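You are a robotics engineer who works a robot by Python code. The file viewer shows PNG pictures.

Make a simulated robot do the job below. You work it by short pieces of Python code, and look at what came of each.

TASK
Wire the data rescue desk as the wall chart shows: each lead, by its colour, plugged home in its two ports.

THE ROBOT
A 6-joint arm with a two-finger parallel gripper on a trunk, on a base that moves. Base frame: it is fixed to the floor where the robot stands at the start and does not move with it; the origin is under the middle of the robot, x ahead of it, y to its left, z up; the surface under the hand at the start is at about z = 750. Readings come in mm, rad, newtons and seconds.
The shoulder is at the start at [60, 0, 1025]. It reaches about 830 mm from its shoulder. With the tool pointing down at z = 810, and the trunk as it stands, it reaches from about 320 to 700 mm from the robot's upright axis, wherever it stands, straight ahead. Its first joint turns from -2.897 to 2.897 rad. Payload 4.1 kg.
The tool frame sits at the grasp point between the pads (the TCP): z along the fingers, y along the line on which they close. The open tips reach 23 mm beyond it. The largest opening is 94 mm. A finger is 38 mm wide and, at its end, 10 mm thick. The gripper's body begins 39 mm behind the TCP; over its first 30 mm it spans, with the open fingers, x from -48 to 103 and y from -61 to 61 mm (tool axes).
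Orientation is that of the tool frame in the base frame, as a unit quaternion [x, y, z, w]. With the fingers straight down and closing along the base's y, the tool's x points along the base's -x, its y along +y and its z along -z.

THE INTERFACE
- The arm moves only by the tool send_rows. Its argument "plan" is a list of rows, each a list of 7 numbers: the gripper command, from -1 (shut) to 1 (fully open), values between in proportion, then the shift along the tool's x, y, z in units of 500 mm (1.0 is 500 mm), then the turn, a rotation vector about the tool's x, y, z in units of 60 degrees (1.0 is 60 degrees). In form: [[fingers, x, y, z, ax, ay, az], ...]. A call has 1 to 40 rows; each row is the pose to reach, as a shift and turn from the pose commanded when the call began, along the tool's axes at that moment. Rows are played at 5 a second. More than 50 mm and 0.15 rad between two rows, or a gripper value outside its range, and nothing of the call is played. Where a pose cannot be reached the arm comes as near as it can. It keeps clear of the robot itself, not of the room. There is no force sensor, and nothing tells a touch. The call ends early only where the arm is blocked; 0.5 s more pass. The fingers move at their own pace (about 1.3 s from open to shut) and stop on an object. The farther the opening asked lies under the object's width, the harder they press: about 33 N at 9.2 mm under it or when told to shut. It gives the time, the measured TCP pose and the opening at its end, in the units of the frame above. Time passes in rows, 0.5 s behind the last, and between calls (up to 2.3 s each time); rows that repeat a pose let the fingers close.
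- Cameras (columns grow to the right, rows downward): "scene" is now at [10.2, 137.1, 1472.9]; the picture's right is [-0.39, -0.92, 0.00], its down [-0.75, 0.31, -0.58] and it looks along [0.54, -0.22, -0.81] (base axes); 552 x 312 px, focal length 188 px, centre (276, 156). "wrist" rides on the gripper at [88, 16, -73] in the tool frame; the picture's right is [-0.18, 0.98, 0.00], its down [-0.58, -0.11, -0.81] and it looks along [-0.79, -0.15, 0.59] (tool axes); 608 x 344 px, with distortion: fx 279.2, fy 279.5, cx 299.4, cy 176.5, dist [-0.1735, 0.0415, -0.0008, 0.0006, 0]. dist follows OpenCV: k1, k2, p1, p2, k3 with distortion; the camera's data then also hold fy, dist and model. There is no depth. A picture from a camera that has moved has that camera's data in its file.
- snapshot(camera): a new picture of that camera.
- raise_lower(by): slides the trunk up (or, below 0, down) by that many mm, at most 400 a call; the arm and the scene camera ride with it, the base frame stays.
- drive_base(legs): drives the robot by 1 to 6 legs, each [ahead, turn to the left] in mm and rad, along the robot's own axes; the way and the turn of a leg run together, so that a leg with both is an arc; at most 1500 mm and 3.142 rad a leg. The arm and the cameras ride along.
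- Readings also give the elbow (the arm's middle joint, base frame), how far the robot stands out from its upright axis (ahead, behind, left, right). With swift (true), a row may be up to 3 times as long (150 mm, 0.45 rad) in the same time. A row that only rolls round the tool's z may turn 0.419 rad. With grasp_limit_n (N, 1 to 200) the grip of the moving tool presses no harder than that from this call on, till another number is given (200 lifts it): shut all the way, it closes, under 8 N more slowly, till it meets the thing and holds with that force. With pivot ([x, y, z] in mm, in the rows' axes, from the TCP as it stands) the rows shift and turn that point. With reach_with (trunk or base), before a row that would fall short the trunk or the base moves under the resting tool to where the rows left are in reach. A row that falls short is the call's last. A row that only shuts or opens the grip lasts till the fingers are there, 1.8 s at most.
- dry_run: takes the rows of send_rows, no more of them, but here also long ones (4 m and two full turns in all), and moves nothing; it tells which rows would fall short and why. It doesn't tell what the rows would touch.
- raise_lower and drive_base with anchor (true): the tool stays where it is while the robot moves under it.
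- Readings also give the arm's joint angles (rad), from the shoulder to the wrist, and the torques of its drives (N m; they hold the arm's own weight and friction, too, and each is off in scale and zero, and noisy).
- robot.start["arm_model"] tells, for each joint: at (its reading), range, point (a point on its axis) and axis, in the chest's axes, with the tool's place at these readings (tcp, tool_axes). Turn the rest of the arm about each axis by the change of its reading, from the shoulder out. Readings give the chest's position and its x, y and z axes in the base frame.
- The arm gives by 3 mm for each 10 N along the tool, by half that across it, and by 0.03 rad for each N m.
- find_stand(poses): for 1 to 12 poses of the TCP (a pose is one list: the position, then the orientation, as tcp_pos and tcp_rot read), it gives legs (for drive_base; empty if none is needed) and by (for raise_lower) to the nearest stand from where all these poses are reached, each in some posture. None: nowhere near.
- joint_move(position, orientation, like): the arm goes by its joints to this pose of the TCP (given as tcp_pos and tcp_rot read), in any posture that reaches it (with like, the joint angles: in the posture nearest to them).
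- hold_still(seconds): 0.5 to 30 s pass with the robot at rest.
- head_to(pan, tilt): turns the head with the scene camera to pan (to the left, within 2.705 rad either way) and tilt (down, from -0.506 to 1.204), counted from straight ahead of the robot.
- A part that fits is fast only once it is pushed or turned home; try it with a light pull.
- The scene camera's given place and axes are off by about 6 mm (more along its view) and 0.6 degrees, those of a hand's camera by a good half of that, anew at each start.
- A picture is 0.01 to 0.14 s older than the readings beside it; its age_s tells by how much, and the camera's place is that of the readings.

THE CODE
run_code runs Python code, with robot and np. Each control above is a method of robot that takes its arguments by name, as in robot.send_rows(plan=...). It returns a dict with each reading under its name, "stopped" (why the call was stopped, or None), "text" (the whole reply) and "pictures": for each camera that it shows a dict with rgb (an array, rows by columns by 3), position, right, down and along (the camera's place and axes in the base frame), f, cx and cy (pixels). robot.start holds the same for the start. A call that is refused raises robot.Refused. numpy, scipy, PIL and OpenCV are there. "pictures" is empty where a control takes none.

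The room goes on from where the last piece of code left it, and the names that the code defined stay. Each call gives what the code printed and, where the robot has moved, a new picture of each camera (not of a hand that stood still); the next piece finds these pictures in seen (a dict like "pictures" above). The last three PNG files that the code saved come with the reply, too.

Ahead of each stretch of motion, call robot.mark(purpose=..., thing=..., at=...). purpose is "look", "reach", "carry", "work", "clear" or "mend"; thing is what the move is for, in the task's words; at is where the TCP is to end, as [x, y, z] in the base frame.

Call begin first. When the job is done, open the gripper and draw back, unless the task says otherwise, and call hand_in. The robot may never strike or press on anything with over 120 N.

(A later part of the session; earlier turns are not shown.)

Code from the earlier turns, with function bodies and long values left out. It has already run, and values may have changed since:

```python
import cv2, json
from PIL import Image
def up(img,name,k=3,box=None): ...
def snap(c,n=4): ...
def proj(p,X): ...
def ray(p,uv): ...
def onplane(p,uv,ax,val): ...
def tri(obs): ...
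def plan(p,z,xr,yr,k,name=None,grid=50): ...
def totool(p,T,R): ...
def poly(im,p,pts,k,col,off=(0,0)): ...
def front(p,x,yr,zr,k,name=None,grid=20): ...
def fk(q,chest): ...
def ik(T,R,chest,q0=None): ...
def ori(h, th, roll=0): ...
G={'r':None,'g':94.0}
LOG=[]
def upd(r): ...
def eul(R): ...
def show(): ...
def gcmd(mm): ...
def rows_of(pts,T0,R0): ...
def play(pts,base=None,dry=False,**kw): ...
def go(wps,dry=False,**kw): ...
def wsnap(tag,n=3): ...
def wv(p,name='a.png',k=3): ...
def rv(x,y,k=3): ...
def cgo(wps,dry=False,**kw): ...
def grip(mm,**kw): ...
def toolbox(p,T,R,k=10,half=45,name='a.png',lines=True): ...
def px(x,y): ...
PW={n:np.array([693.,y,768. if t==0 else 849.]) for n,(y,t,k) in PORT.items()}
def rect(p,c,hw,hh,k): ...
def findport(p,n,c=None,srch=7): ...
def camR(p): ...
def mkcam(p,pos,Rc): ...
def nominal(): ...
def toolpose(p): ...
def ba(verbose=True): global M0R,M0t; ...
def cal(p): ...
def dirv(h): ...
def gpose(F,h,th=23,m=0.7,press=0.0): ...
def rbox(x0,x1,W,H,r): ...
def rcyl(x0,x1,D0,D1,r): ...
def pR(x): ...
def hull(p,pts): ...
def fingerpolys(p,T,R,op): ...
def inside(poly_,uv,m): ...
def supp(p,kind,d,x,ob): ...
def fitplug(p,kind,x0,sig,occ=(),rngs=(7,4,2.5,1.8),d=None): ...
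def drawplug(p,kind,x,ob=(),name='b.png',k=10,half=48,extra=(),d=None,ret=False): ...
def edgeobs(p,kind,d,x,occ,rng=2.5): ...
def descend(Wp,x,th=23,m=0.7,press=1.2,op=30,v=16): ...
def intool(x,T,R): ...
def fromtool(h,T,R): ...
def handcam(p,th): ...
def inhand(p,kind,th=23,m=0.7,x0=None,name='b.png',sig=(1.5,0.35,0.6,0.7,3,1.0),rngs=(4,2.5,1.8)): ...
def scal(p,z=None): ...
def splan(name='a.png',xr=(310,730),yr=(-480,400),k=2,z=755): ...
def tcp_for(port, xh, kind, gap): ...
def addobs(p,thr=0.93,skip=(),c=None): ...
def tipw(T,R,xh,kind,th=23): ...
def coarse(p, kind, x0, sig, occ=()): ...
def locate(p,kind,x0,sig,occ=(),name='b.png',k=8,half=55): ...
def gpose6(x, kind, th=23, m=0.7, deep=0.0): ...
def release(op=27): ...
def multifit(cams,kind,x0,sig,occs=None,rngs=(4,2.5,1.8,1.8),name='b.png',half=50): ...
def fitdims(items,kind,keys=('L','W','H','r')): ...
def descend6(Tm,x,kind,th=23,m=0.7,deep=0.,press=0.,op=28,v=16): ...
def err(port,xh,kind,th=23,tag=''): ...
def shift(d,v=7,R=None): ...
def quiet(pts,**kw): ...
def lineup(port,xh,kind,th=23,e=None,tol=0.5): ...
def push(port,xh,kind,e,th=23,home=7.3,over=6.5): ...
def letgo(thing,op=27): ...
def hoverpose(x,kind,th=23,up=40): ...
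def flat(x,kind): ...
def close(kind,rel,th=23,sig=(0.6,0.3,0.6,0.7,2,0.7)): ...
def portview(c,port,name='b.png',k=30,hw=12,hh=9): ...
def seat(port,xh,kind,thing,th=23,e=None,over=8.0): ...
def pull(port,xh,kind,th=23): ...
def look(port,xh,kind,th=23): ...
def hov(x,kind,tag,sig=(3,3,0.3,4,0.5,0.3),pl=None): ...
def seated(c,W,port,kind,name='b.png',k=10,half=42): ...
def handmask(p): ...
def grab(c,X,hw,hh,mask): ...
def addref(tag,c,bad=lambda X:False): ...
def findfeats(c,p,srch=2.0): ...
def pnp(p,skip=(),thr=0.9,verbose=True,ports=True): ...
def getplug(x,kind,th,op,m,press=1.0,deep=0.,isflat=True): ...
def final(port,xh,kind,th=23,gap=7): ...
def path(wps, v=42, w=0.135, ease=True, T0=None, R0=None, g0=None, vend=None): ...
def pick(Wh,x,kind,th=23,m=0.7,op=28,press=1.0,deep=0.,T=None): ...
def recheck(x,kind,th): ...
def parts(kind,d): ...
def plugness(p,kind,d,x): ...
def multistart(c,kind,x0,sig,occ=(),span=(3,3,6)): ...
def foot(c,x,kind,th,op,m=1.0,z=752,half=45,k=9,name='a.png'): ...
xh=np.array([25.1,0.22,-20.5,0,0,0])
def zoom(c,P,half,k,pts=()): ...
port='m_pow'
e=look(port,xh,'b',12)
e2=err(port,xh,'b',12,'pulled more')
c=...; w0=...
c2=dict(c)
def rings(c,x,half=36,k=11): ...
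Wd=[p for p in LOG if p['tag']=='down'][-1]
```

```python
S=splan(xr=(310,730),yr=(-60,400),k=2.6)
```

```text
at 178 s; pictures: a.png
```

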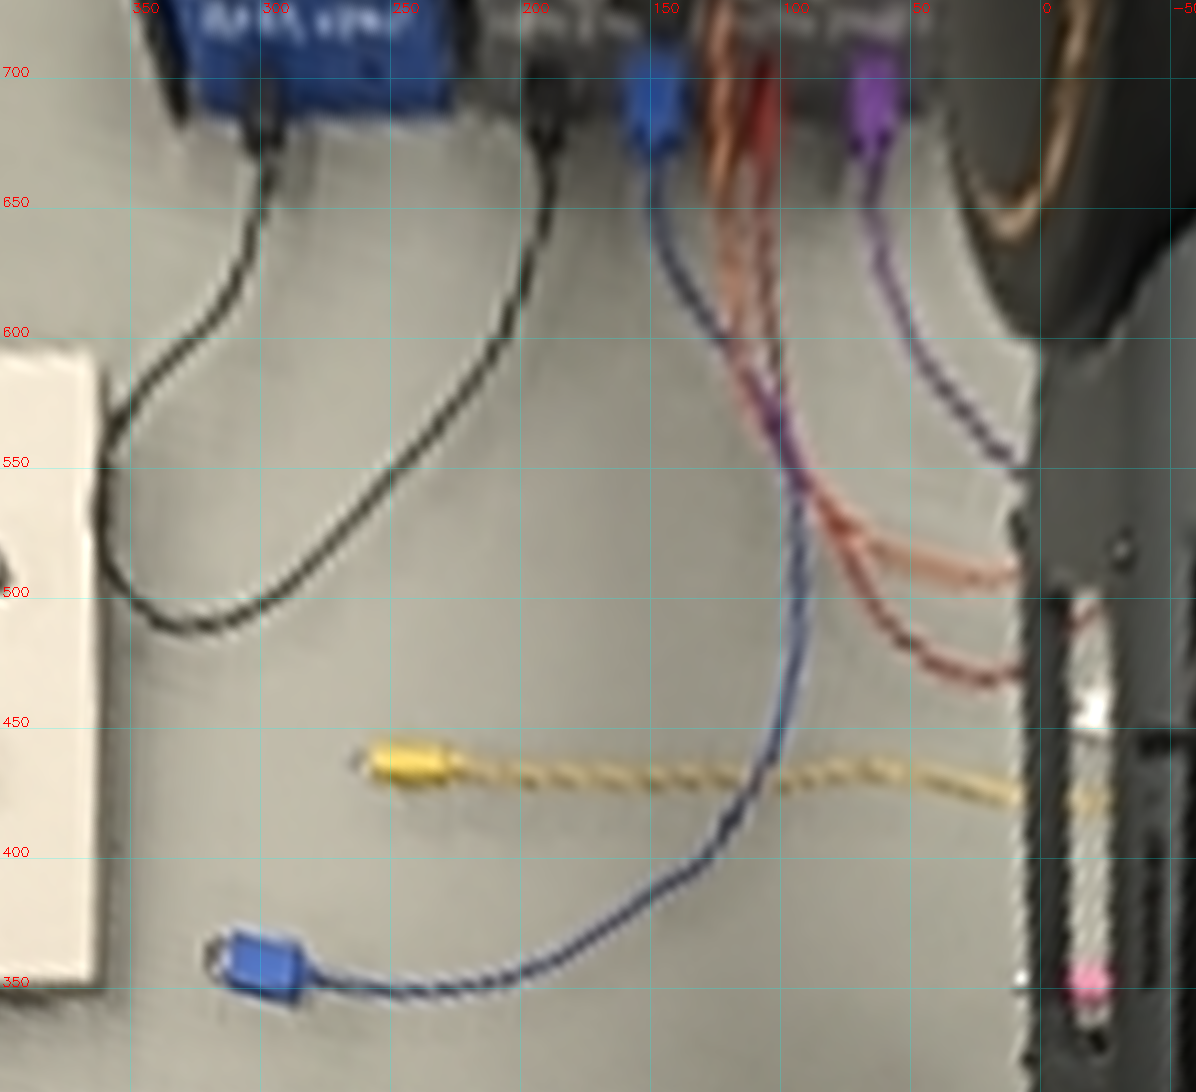

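```python
xb=flat([361,311,0,81],'v'); Th,Rh=hoverpose(xb,'v',12)
robot.mark(purpose="reach",thing="blue lead's free plug",at=list(Th))
wp=[w0,(np.array([590,160,905.]),ori(8,12),30),(Th+[50,-25,30],ori(66,12),30),(Th+[0,-1.4,0],Rh,30)]
cgo(wp,dry=True); cgo(wp)
x=hov(xb,'v','blue L')
```

```text
every row is in reach
t 181.0 tcp [359.7, 284.0, 815.7] h/tilt/roll [80.83 11.76 -0.36] open 30.3 q [-0.768, 0.279, 0.0, 2.194, 0.244, 0.515, -0.85] chest [35.4, -0.6, 940.8] stopped None
plug [358.83 312.61 755.06  82.17   0.05  -0.04] sd [0.12 0.33 0.29 0.33 0.43 0.28] rms 0.41 n 107
at 181 s; pictures: scene, wrist, c.png, a.png
```

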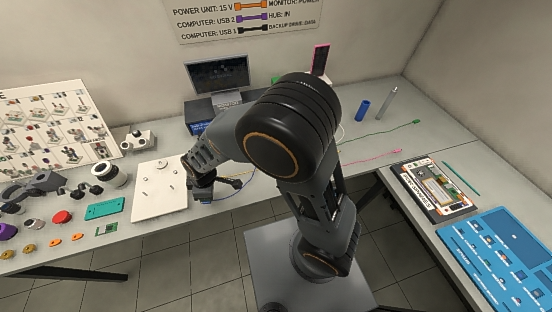

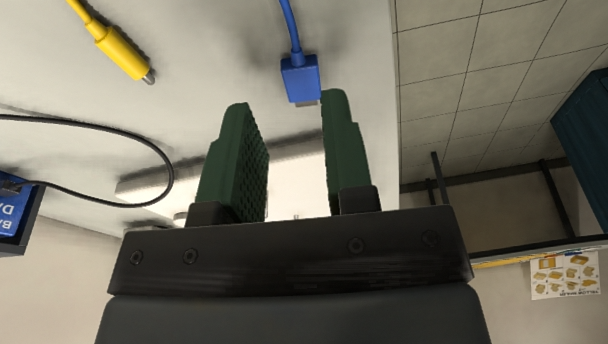

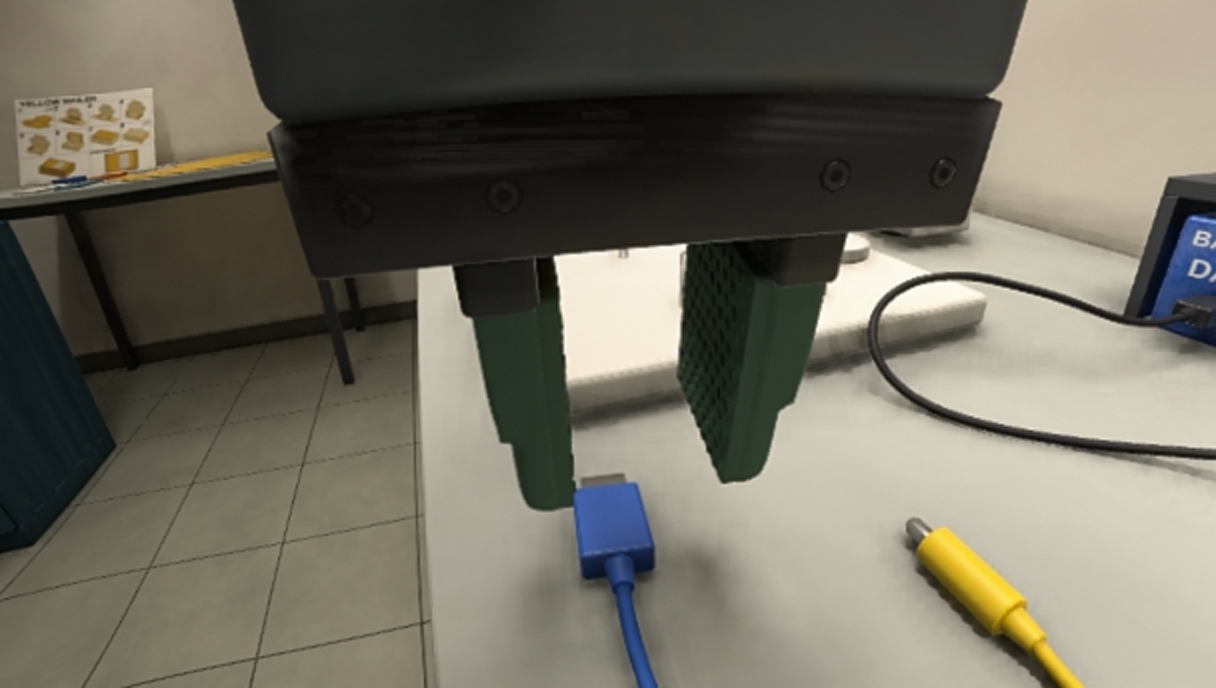

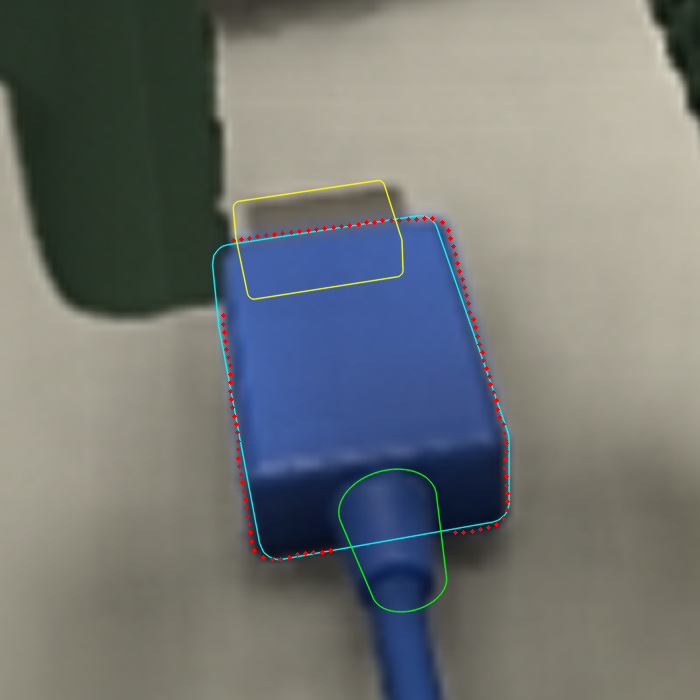

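```python
c=G['ch']; W=G['Wh']; T,R=toolpose(W); occ=fingerpolys(c,T,R,W['open'])
x,ob=multistart(c,'v',flat(x,'v'),(3,3,0.3,4,0.5,0.3),occ,span=(1,1,3)); drawplug(c,'v',x,ob,'a.png',k=8,half=40)
xh=getplug(x,'v',12,30,1.0); print(G['T'],G['T']-G['cT'])
```

```text
plug [358.77 312.64 755.04  82.39   0.03  -0.03] sd [0.12 0.33 0.29 0.34 0.43 0.28] rms 0.46 n 107
down: T [354.75 288.82 775.97] target [355.54 288.48 776.45] plug [359.25 312.94 754.06  80.65   0.72  -0.1 ] rel [ 24.59  -1.08 -21.82] rms 0.45 open 30.3
opening 18.9
in hand [ 24.22   0.03 -21.54  -0.28   1.49   0.6 ] (expected [ 24.48   0.1  -21.75] ) sd [0.35 0.21 0.22 0.52 0.57 0.44] rms 0.30 n 34
[354.  289.4 776.2] [1.57 2.26 0.12]
at 183 s; pictures: scene, wrist, a.png, b.png
```

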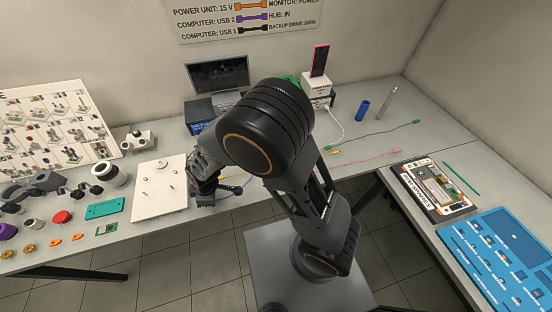

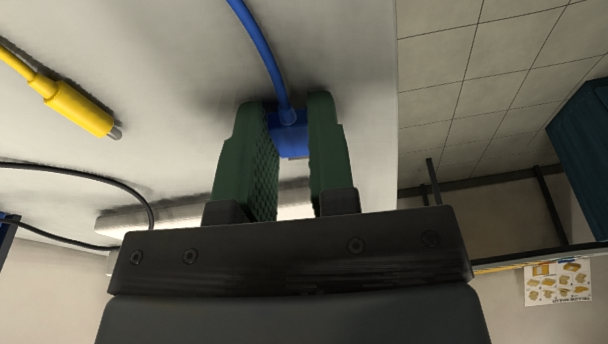

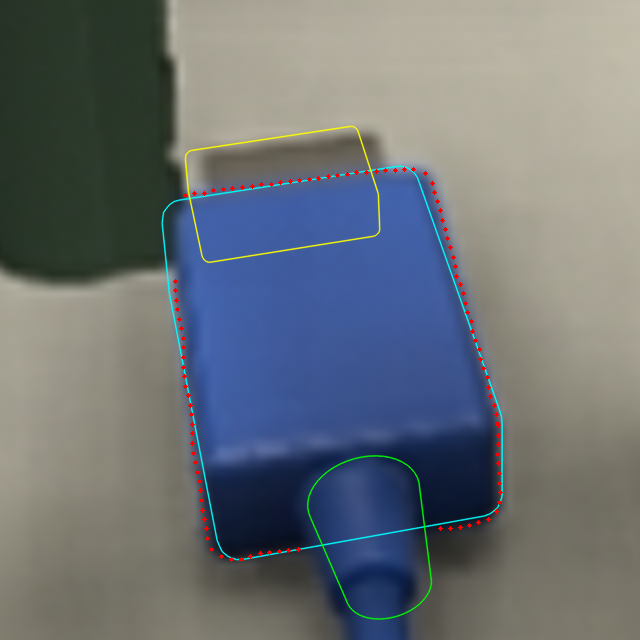

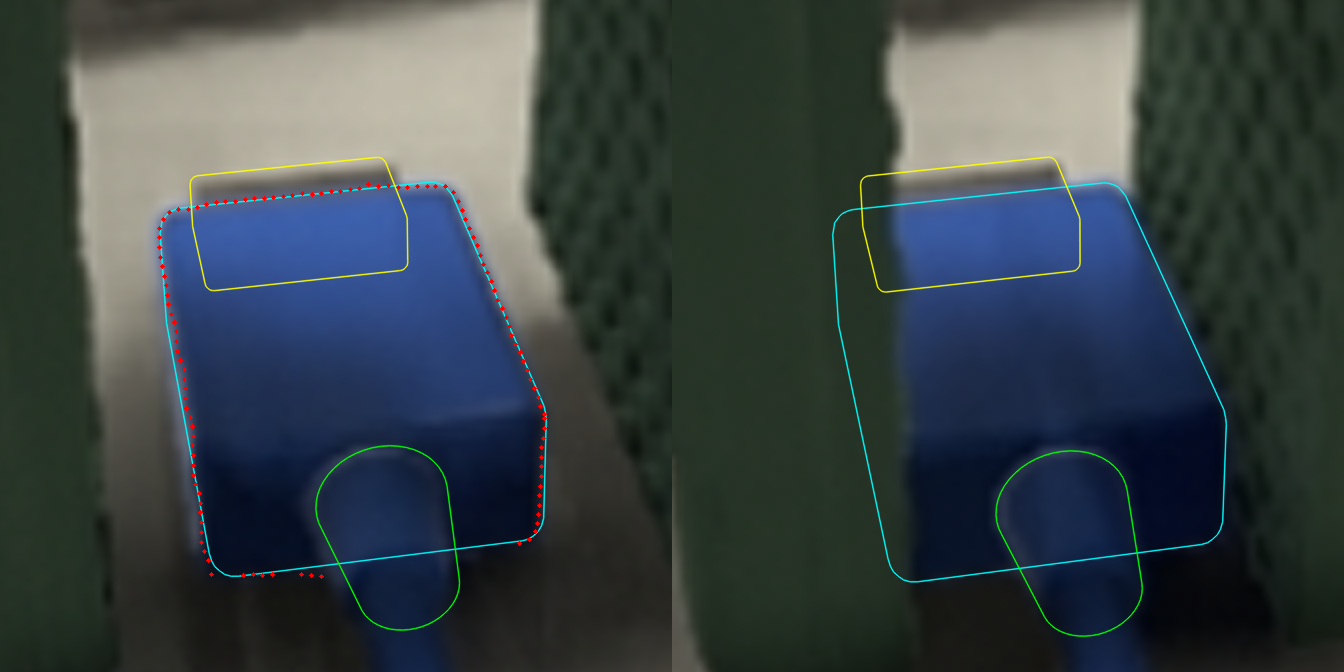

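```python
print(eul(G['R']))
xh=np.array([24.3,0.1,-21.55,0,0.3,0]); port='m_vid'
robot.mark(purpose="carry",thing="blue plug to MONITOR: VIDEO",at=list(tcp_for(port,xh,'v',7)))
wp=[(G['cT']+[2,-3,40],G['cR'],0),(np.array([420,255,875.]),ori(58,12),0),(np.array([540,195,892.]),ori(16,12),0),(np.array([604,171,881.]),ori(0,12),0)]+final(port,xh,'v',12)
cgo(wp,dry=True); cgo(wp)
e=look(port,xh,'v',12)
T,R,c=G['Tp'],G['Rp'],G['c']
c2=dict(c); c2['rgb']=np.clip((c['rgb']/255.)**0.65*290,0,255).astype(np.uint8)
Image.fromarray(rings(c2,np.r_[PW['m_pow'],0,0,0])).save('a.png')
```

```text
[82.23 11.73 -0.18]
every row is in reach
t 186.5 tcp [650.4, 169.1, 875.5] h/tilt/roll [-0.11 12.17  0.01] open 19.0 q [-0.318, 0.684, 0.0, 1.326, -0.082, 0.932, 0.361] chest [35.5, -0.6, 940.8] stopped None
standoff tip-port [-5.93  0.45  0.73] ang [-0.11  0.63  0.06] T-cmd [0.95 1.79 0.54] tau [0.32, -27.77, -0.19, -4.84, -0.16, -0.41, -0.04]
pnp ['bk_pow', 'p12', 'p5'] +28 labels corr [ 0.02  0.62  0.52  0.64 -2.31  0.02] rms 0.15 T [649.97 170.12 875.77] eul [-0.11 12.33  0.06]
in hand [ 24.12   0.   -21.71   0.33   0.72   0.12] (expected [ 24.3    0.1  -21.55] ) sd [0.36 0.16 0.22 0.41 0.61 0.44] rms 0.21 n 42
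at 187 s; pictures: scene, wrist, b.png, a.png
```

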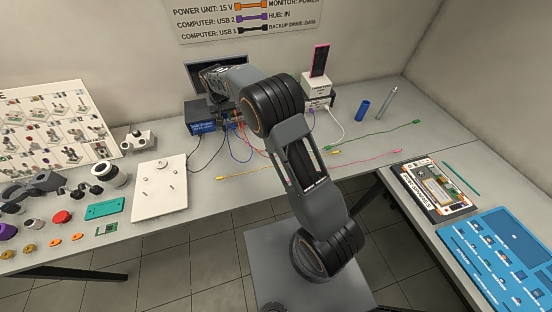

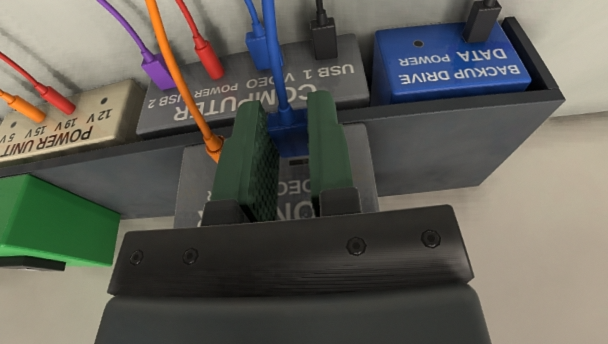

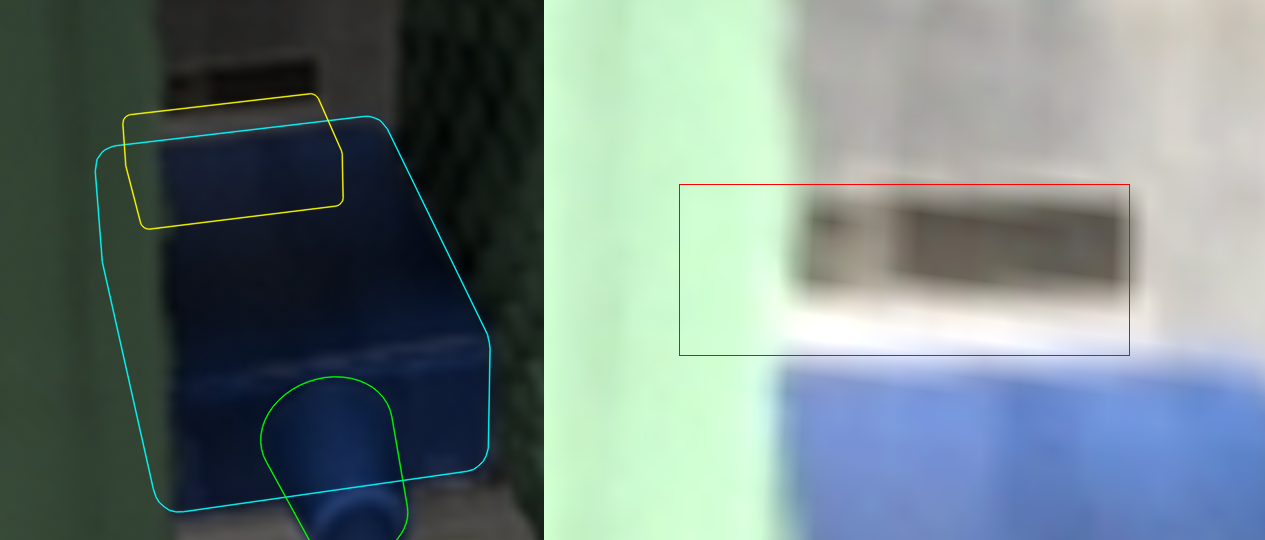

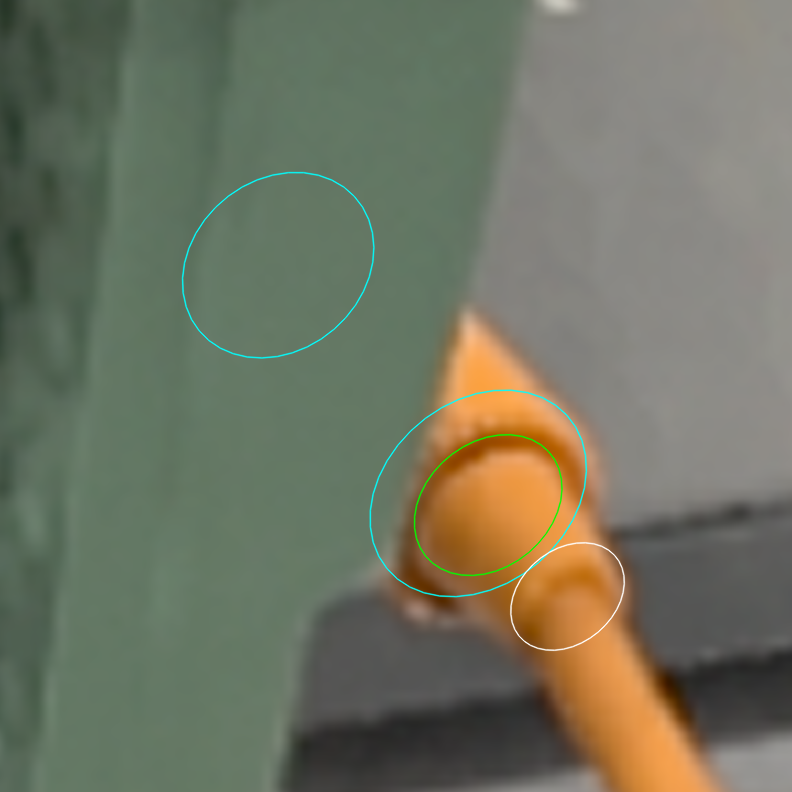

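```python
print(PW['m_vid'],PW['m_pow'])
xh=np.array([24.2,0.05,-21.65,0,0.3,0]); e=e+np.array([-0.1,-0.05,-0.1-0.2]); ZB=0.35; e[2]+=0.2
ok=seat(port,xh,'v',"blue plug in MONITOR: VIDEO",th=12,e=e); ZB=0.15
seated(G['c'],G['W'],port,'v')
```

```text
[688.62 169.73 853.72] [688.6  128.65 853.72]
lined tip-port [-2.89  0.31  0.27] ang [-0.07  0.49  0.06] T-cmd [0.61 2.08 0.54] tau [-0.32, -27.4, -0.33, -4.94, -0.16, -0.33, 0.03]
pushed tip-port [ 8.63 -0.06 -0.26] ang [-0.12 -0.62 -0.1 ] T-cmd [-6.64  2.05  0.78] tau [5.87, -29.46, -0.3, -9.06, -1.52, -5.68, -0.11]
pulled tip-port [ 8.5  -0.1  -0.11] ang [-0.1   0.55  0.12] T-cmd [2.29 1.91 0.07] tau [1.98, -28.19, -0.29, -4.42, -0.22, 0.42, -0.02]
HOLDS
m_vid front-port [ 0.45 -0.1   0.14] ang [0.42 3.72 1.19] sd [0.67 0.23 0.26 0.84 1.29 0.85] rms 0.33 n 40
at 189 s; pictures: scene, wrist, b.png
```

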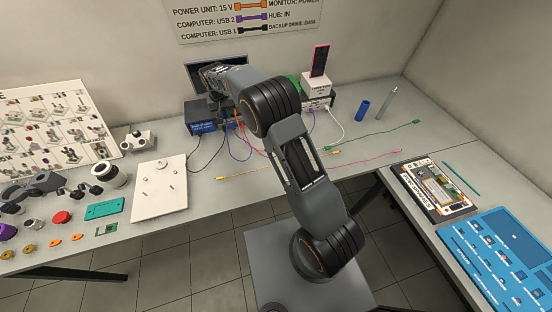

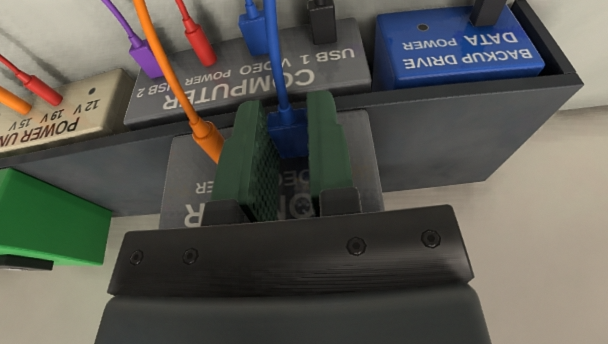

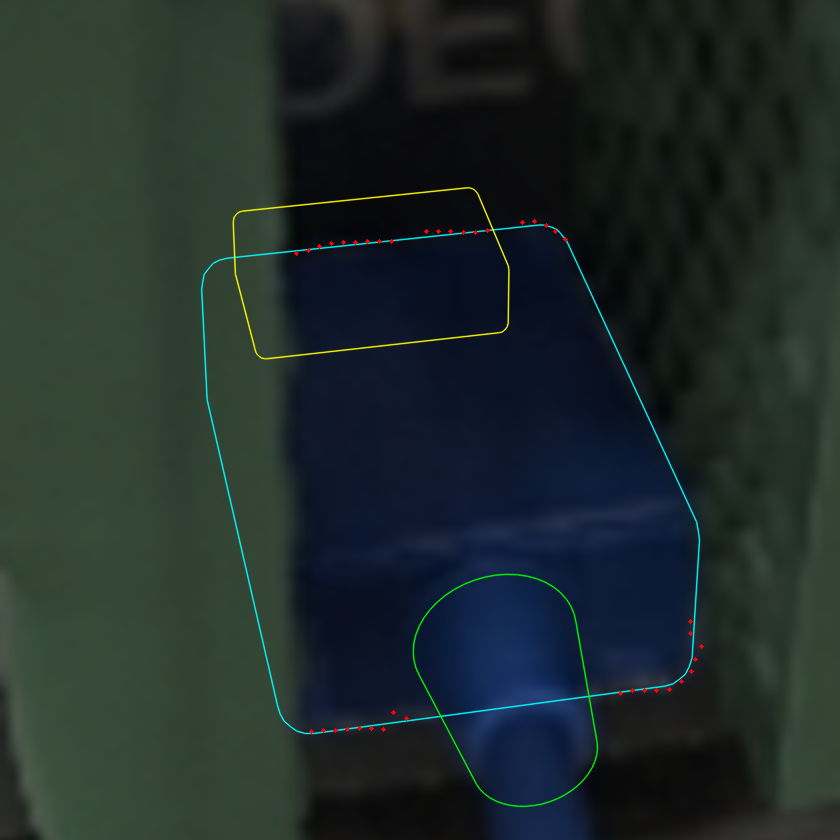

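```python
ims=[]
for p in LOG[-5:]:
    T,R,c=pnp(p,verbose=False); c2=dict(c); c2['rgb']=np.clip((c['rgb']/255.)**0.7*280,0,255).astype(np.uint8)
    print(p['tag'],T)
    if p['tag'].startswith(('pulled m_vid','standoff m_vid')): ims.append(rings(c2,np.r_[PW['m_pow'],0,0,0]))
Image.fromarray(np.hstack(ims)).save('a.png')
```

```text
grip [354.36 289.3  776.09]
standoff m_vid [649.97 170.12 875.77]
lined m_vid [653.16 170.   875.49]
pushed m_vid [665.09 169.72 875.59]
pulled m_vid [664.52 169.59 875.08]
at 189 s; pictures: a.png
```

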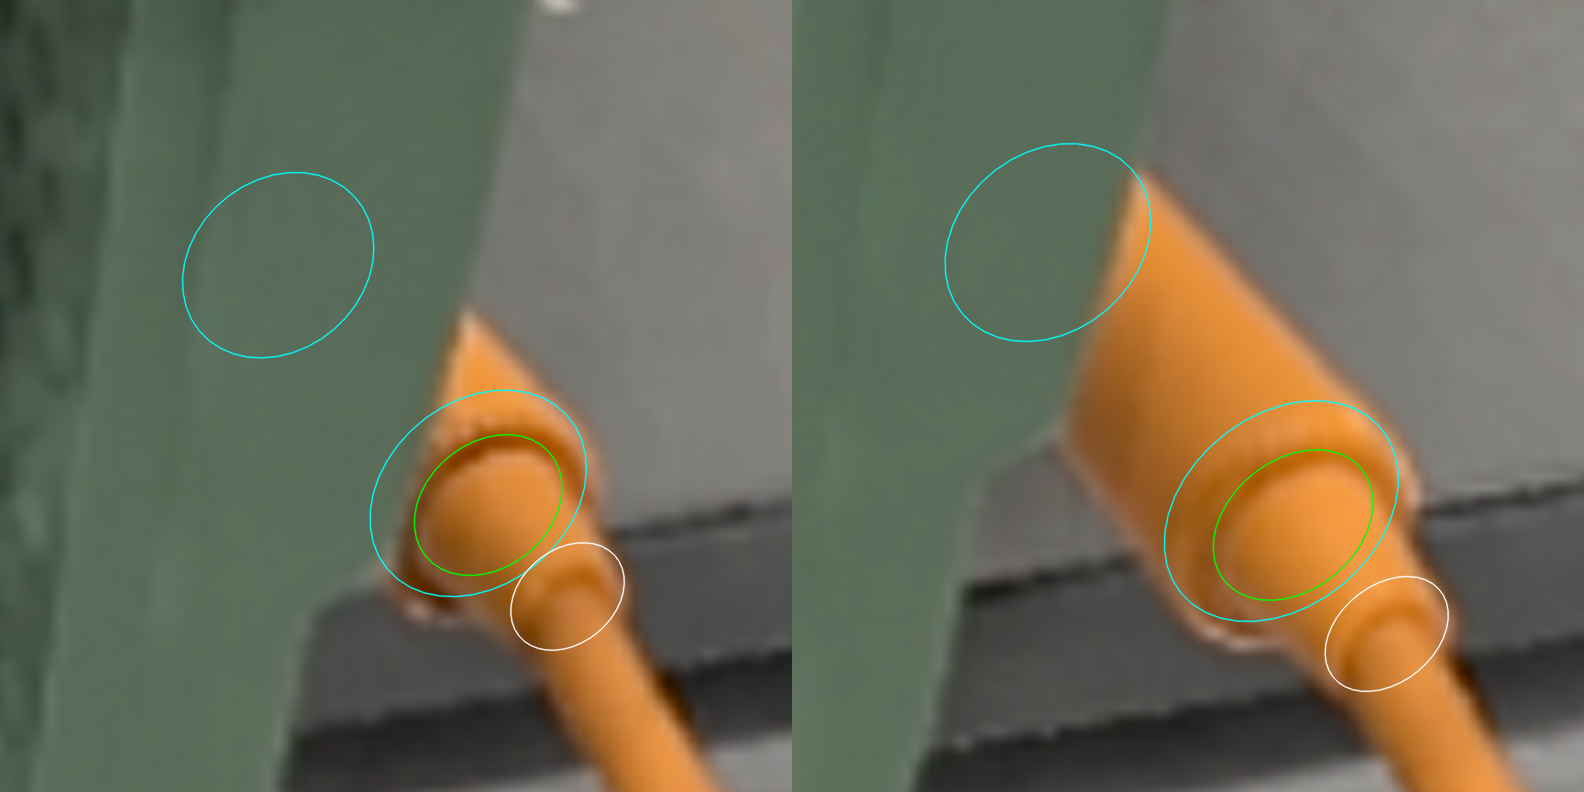

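```python
S=splan(xr=(310,730),yr=(-60,400),k=2.6)
```

```text
at 189 s; pictures: a.png
```

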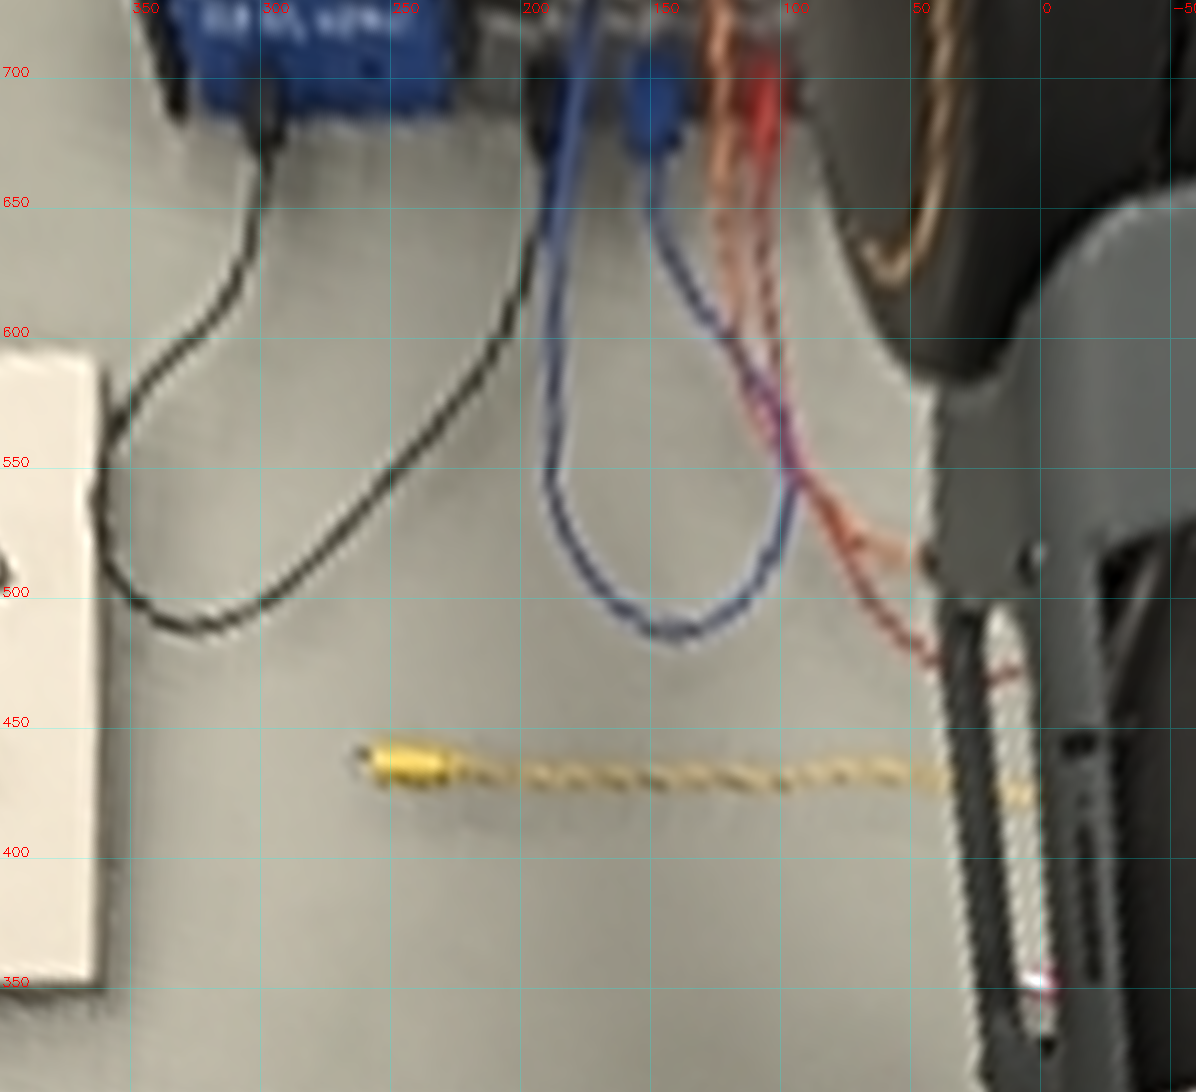

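```python
w0=letgo("blue plug in MONITOR: VIDEO",op=27)
W=wsnap('released m_vid'); T,R,c=pnp(W,verbose=False); seated(c,W,'m_vid','v')
xy=flat([436,259,0,88],'b'); Th,Rh=hoverpose(xy,'b',12)
robot.mark(purpose="reach",thing="yellow lead's plug",at=list(Th))
wp=[w0,(np.array([585,195,908.]),ori(10,12),22),(Th+[35,-8,38],ori(70,12),22),(Th+[0,-1.4,0],Rh,22)]
cgo(wp,dry=True); cgo(wp)
x=hov(xy,'b','yellow L')
```

```text
m_vid front-port [ 0.79 -0.15 -0.05] ang [ 0.69  3.85 -1.26] sd [0.43 0.19 0.24 0.51 0.76 0.71] rms 0.68 n 117
every row is in reach
t 193.7 tcp [436.3, 231.1, 816.1] h/tilt/roll [87.86 12.26 -0.18] open 21.6 q [-0.518, 0.358, 0.0, 2.07, 0.311, 0.621, -1.258] chest [34.5, -0.4, 940.4] stopped None
plug [435.69 256.92 755.91  87.92   0.    -0.  ] sd [0.11 0.38 0.29 0.28 0.47 0.01] rms 0.31 n 83
at 194 s; pictures: scene, wrist, b.png, c.png, a.png
```

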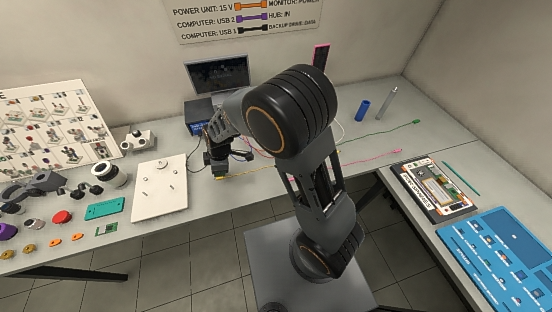

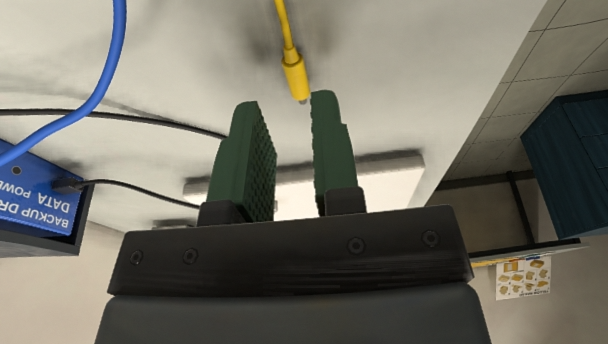

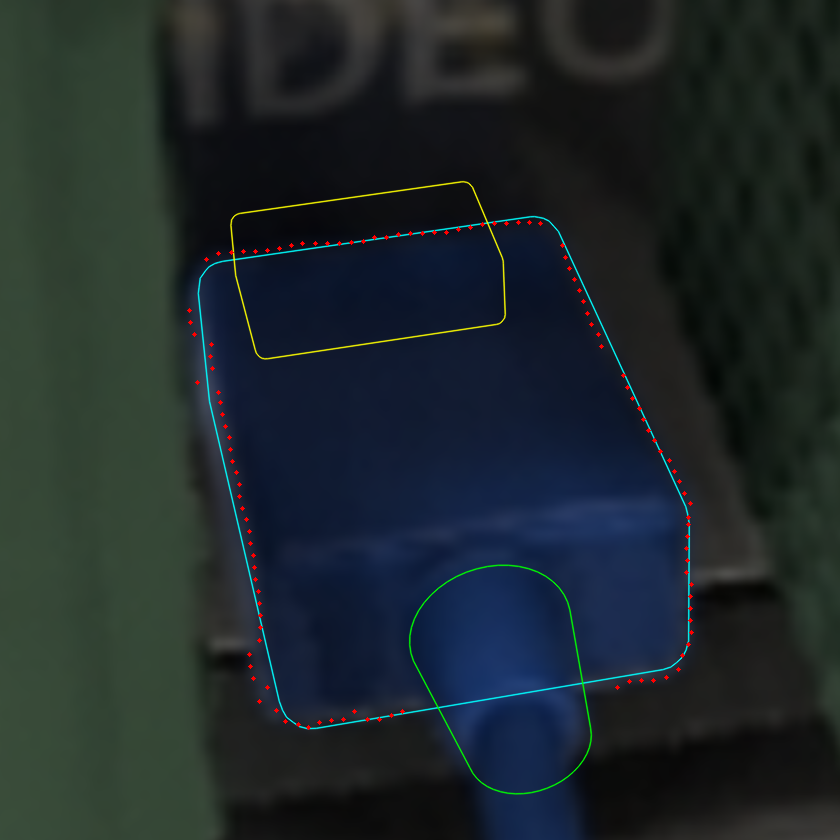

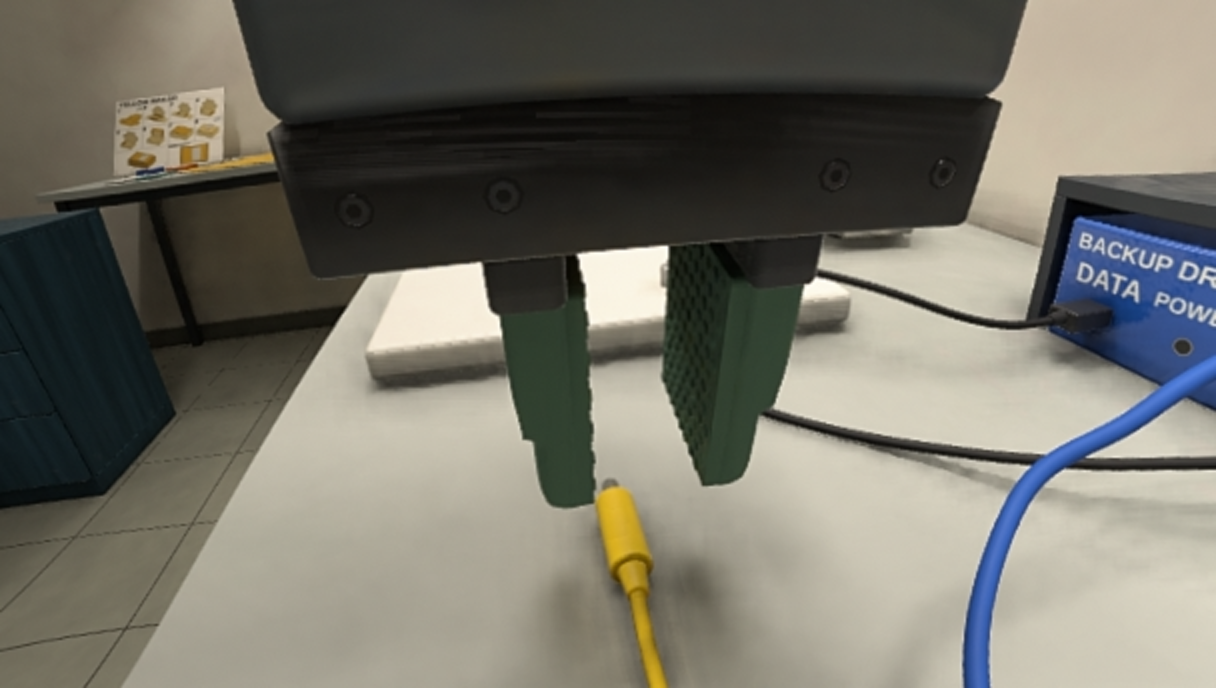

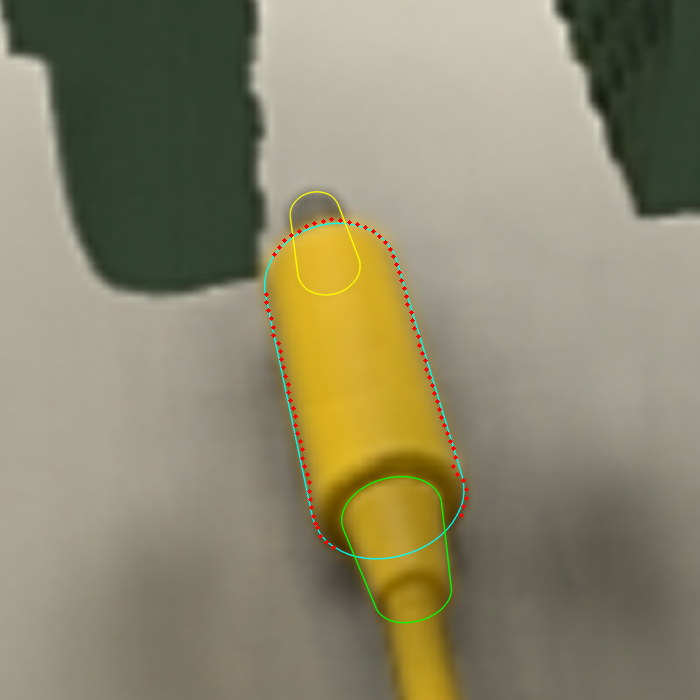

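```python
xh=getplug(x,'b',12,22,1.0); print(G['T'],G['T']-G['cT'],eul(G['R']))
```

```text
down: T [434.22 232.49 776.27] target [434.8  232.57 776.45] plug [435.03 256.5  755.61  88.22   0.57   0.  ] rel [ 23.95   0.17 -20.74] rms 0.39 open 22.0
opening 10.0
in hand [ 24.08   0.07 -20.76   0.01  -0.01   0.  ] (expected [ 24.08   0.1  -20.82] ) sd [0.38 0.21 0.28 0.6  0.8  0.01] rms 0.15 n 7
[433.7 232.6 776.6] [1.31 1.5  0.51] [88.3  12.09  0.1 ]
at 196 s; pictures: scene, wrist, b.png
```

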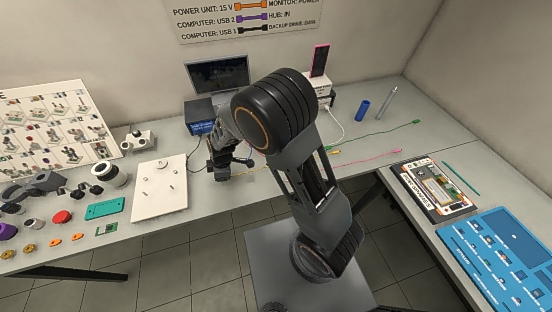

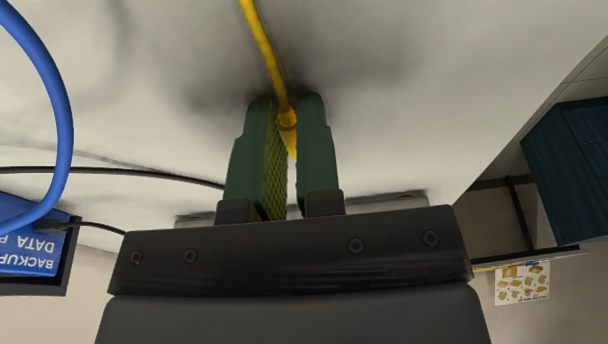

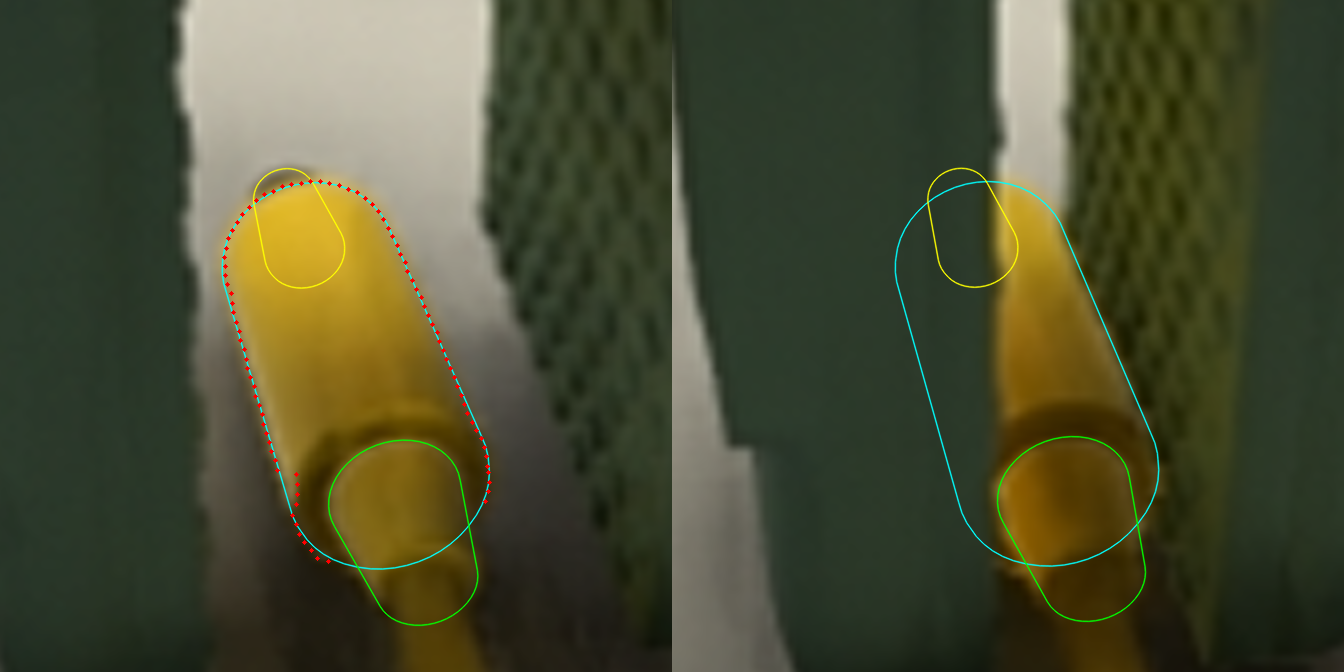

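```python
xh=np.array([24.2,0.15,-20.75,0,0,0]); port='bk_pow'
robot.mark(purpose="carry",thing="yellow plug to BACKUP DRIVE: POWER",at=list(tcp_for(port,xh,'b',7)))
wp=[(G['cT']+[0,12,24],G['cR'],0),(np.array([468,288,812.]),ori(62,12),0),(np.array([545,280,808.]),ori(18,12),0),(np.array([604,259,797.]),ori(1,12),0)]+final(port,xh,'b',12)
cgo(wp,dry=True,v=34); cgo(wp,v=34)
e=look(port,xh,'b',12)
```

```text
every row is in reach
t 199.3 tcp [650.7, 257.2, 791.9] h/tilt/roll [-0.01 12.29 -0.11] open 9.9 q [-0.463, 0.909, 0.0, 1.189, -0.126, 0.855, 0.534] chest [34.6, -0.4, 940.4] stopped None
standoff tip-port [-6.36  0.62  0.6 ] ang [0.08 0.29 0.03] T-cmd [0.54 1.87 0.43] tau [-0.07, -30.62, -0.27, -4.66, -0.24, -0.41, 0.03]
pnp [] +11 labels corr [-0.37  0.85  0.05  1.02 -0.18  0.93] rms 0.13 T [649.74 257.34 792.78] eul [ 0.08 12.29  0.03]
in hand [ 24.4    0.06 -19.67   0.02  -0.58   0.01] (expected [ 24.2    0.15 -20.75] ) sd [0.39 0.18 0.33 0.5  1.98 0.5 ] rms 0.23 n 6
at 199 s; pictures: scene, wrist, b.png
```

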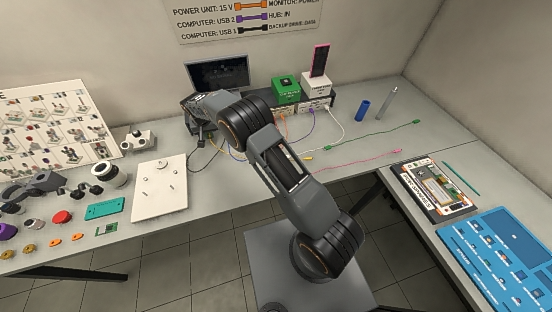

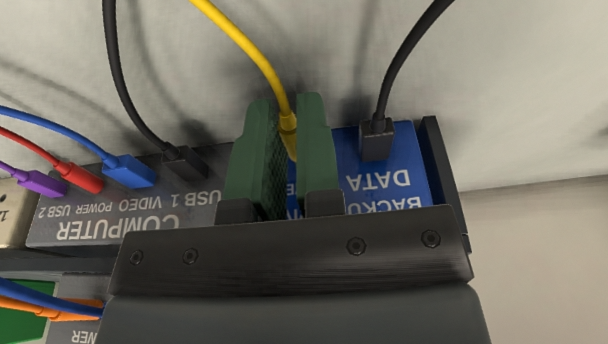

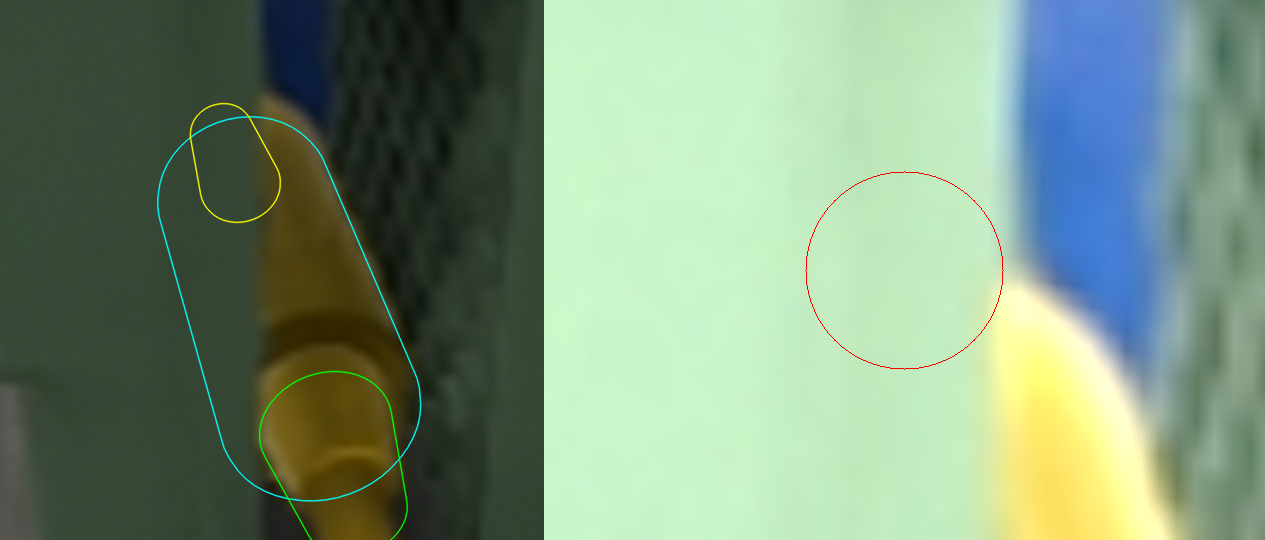

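```python
def hview(p,th,x,g=0.6):
    c,_=handcam(p,th); c=dict(c); a=(c['rgb']/255.)**g; c['rgb']=np.clip(a*330,0,255).astype(np.uint8); return rings(c,x)
Image.fromarray(np.hstack([hview(G['Wg'],12,xh),hview(G['W'],12,xh)])).save('a.png')
Image.fromarray(np.hstack([hview(G['W'],12,xh+[0,0,1.15,0,0,0]),hview(G['W'],12,xh+[2,0,0,0,0,0])])).save('c.png')
print(G['Wg']['open'],G['W']['open'])
```

```text
10.0 9.9
at 199 s; pictures: a.png, c.png
```

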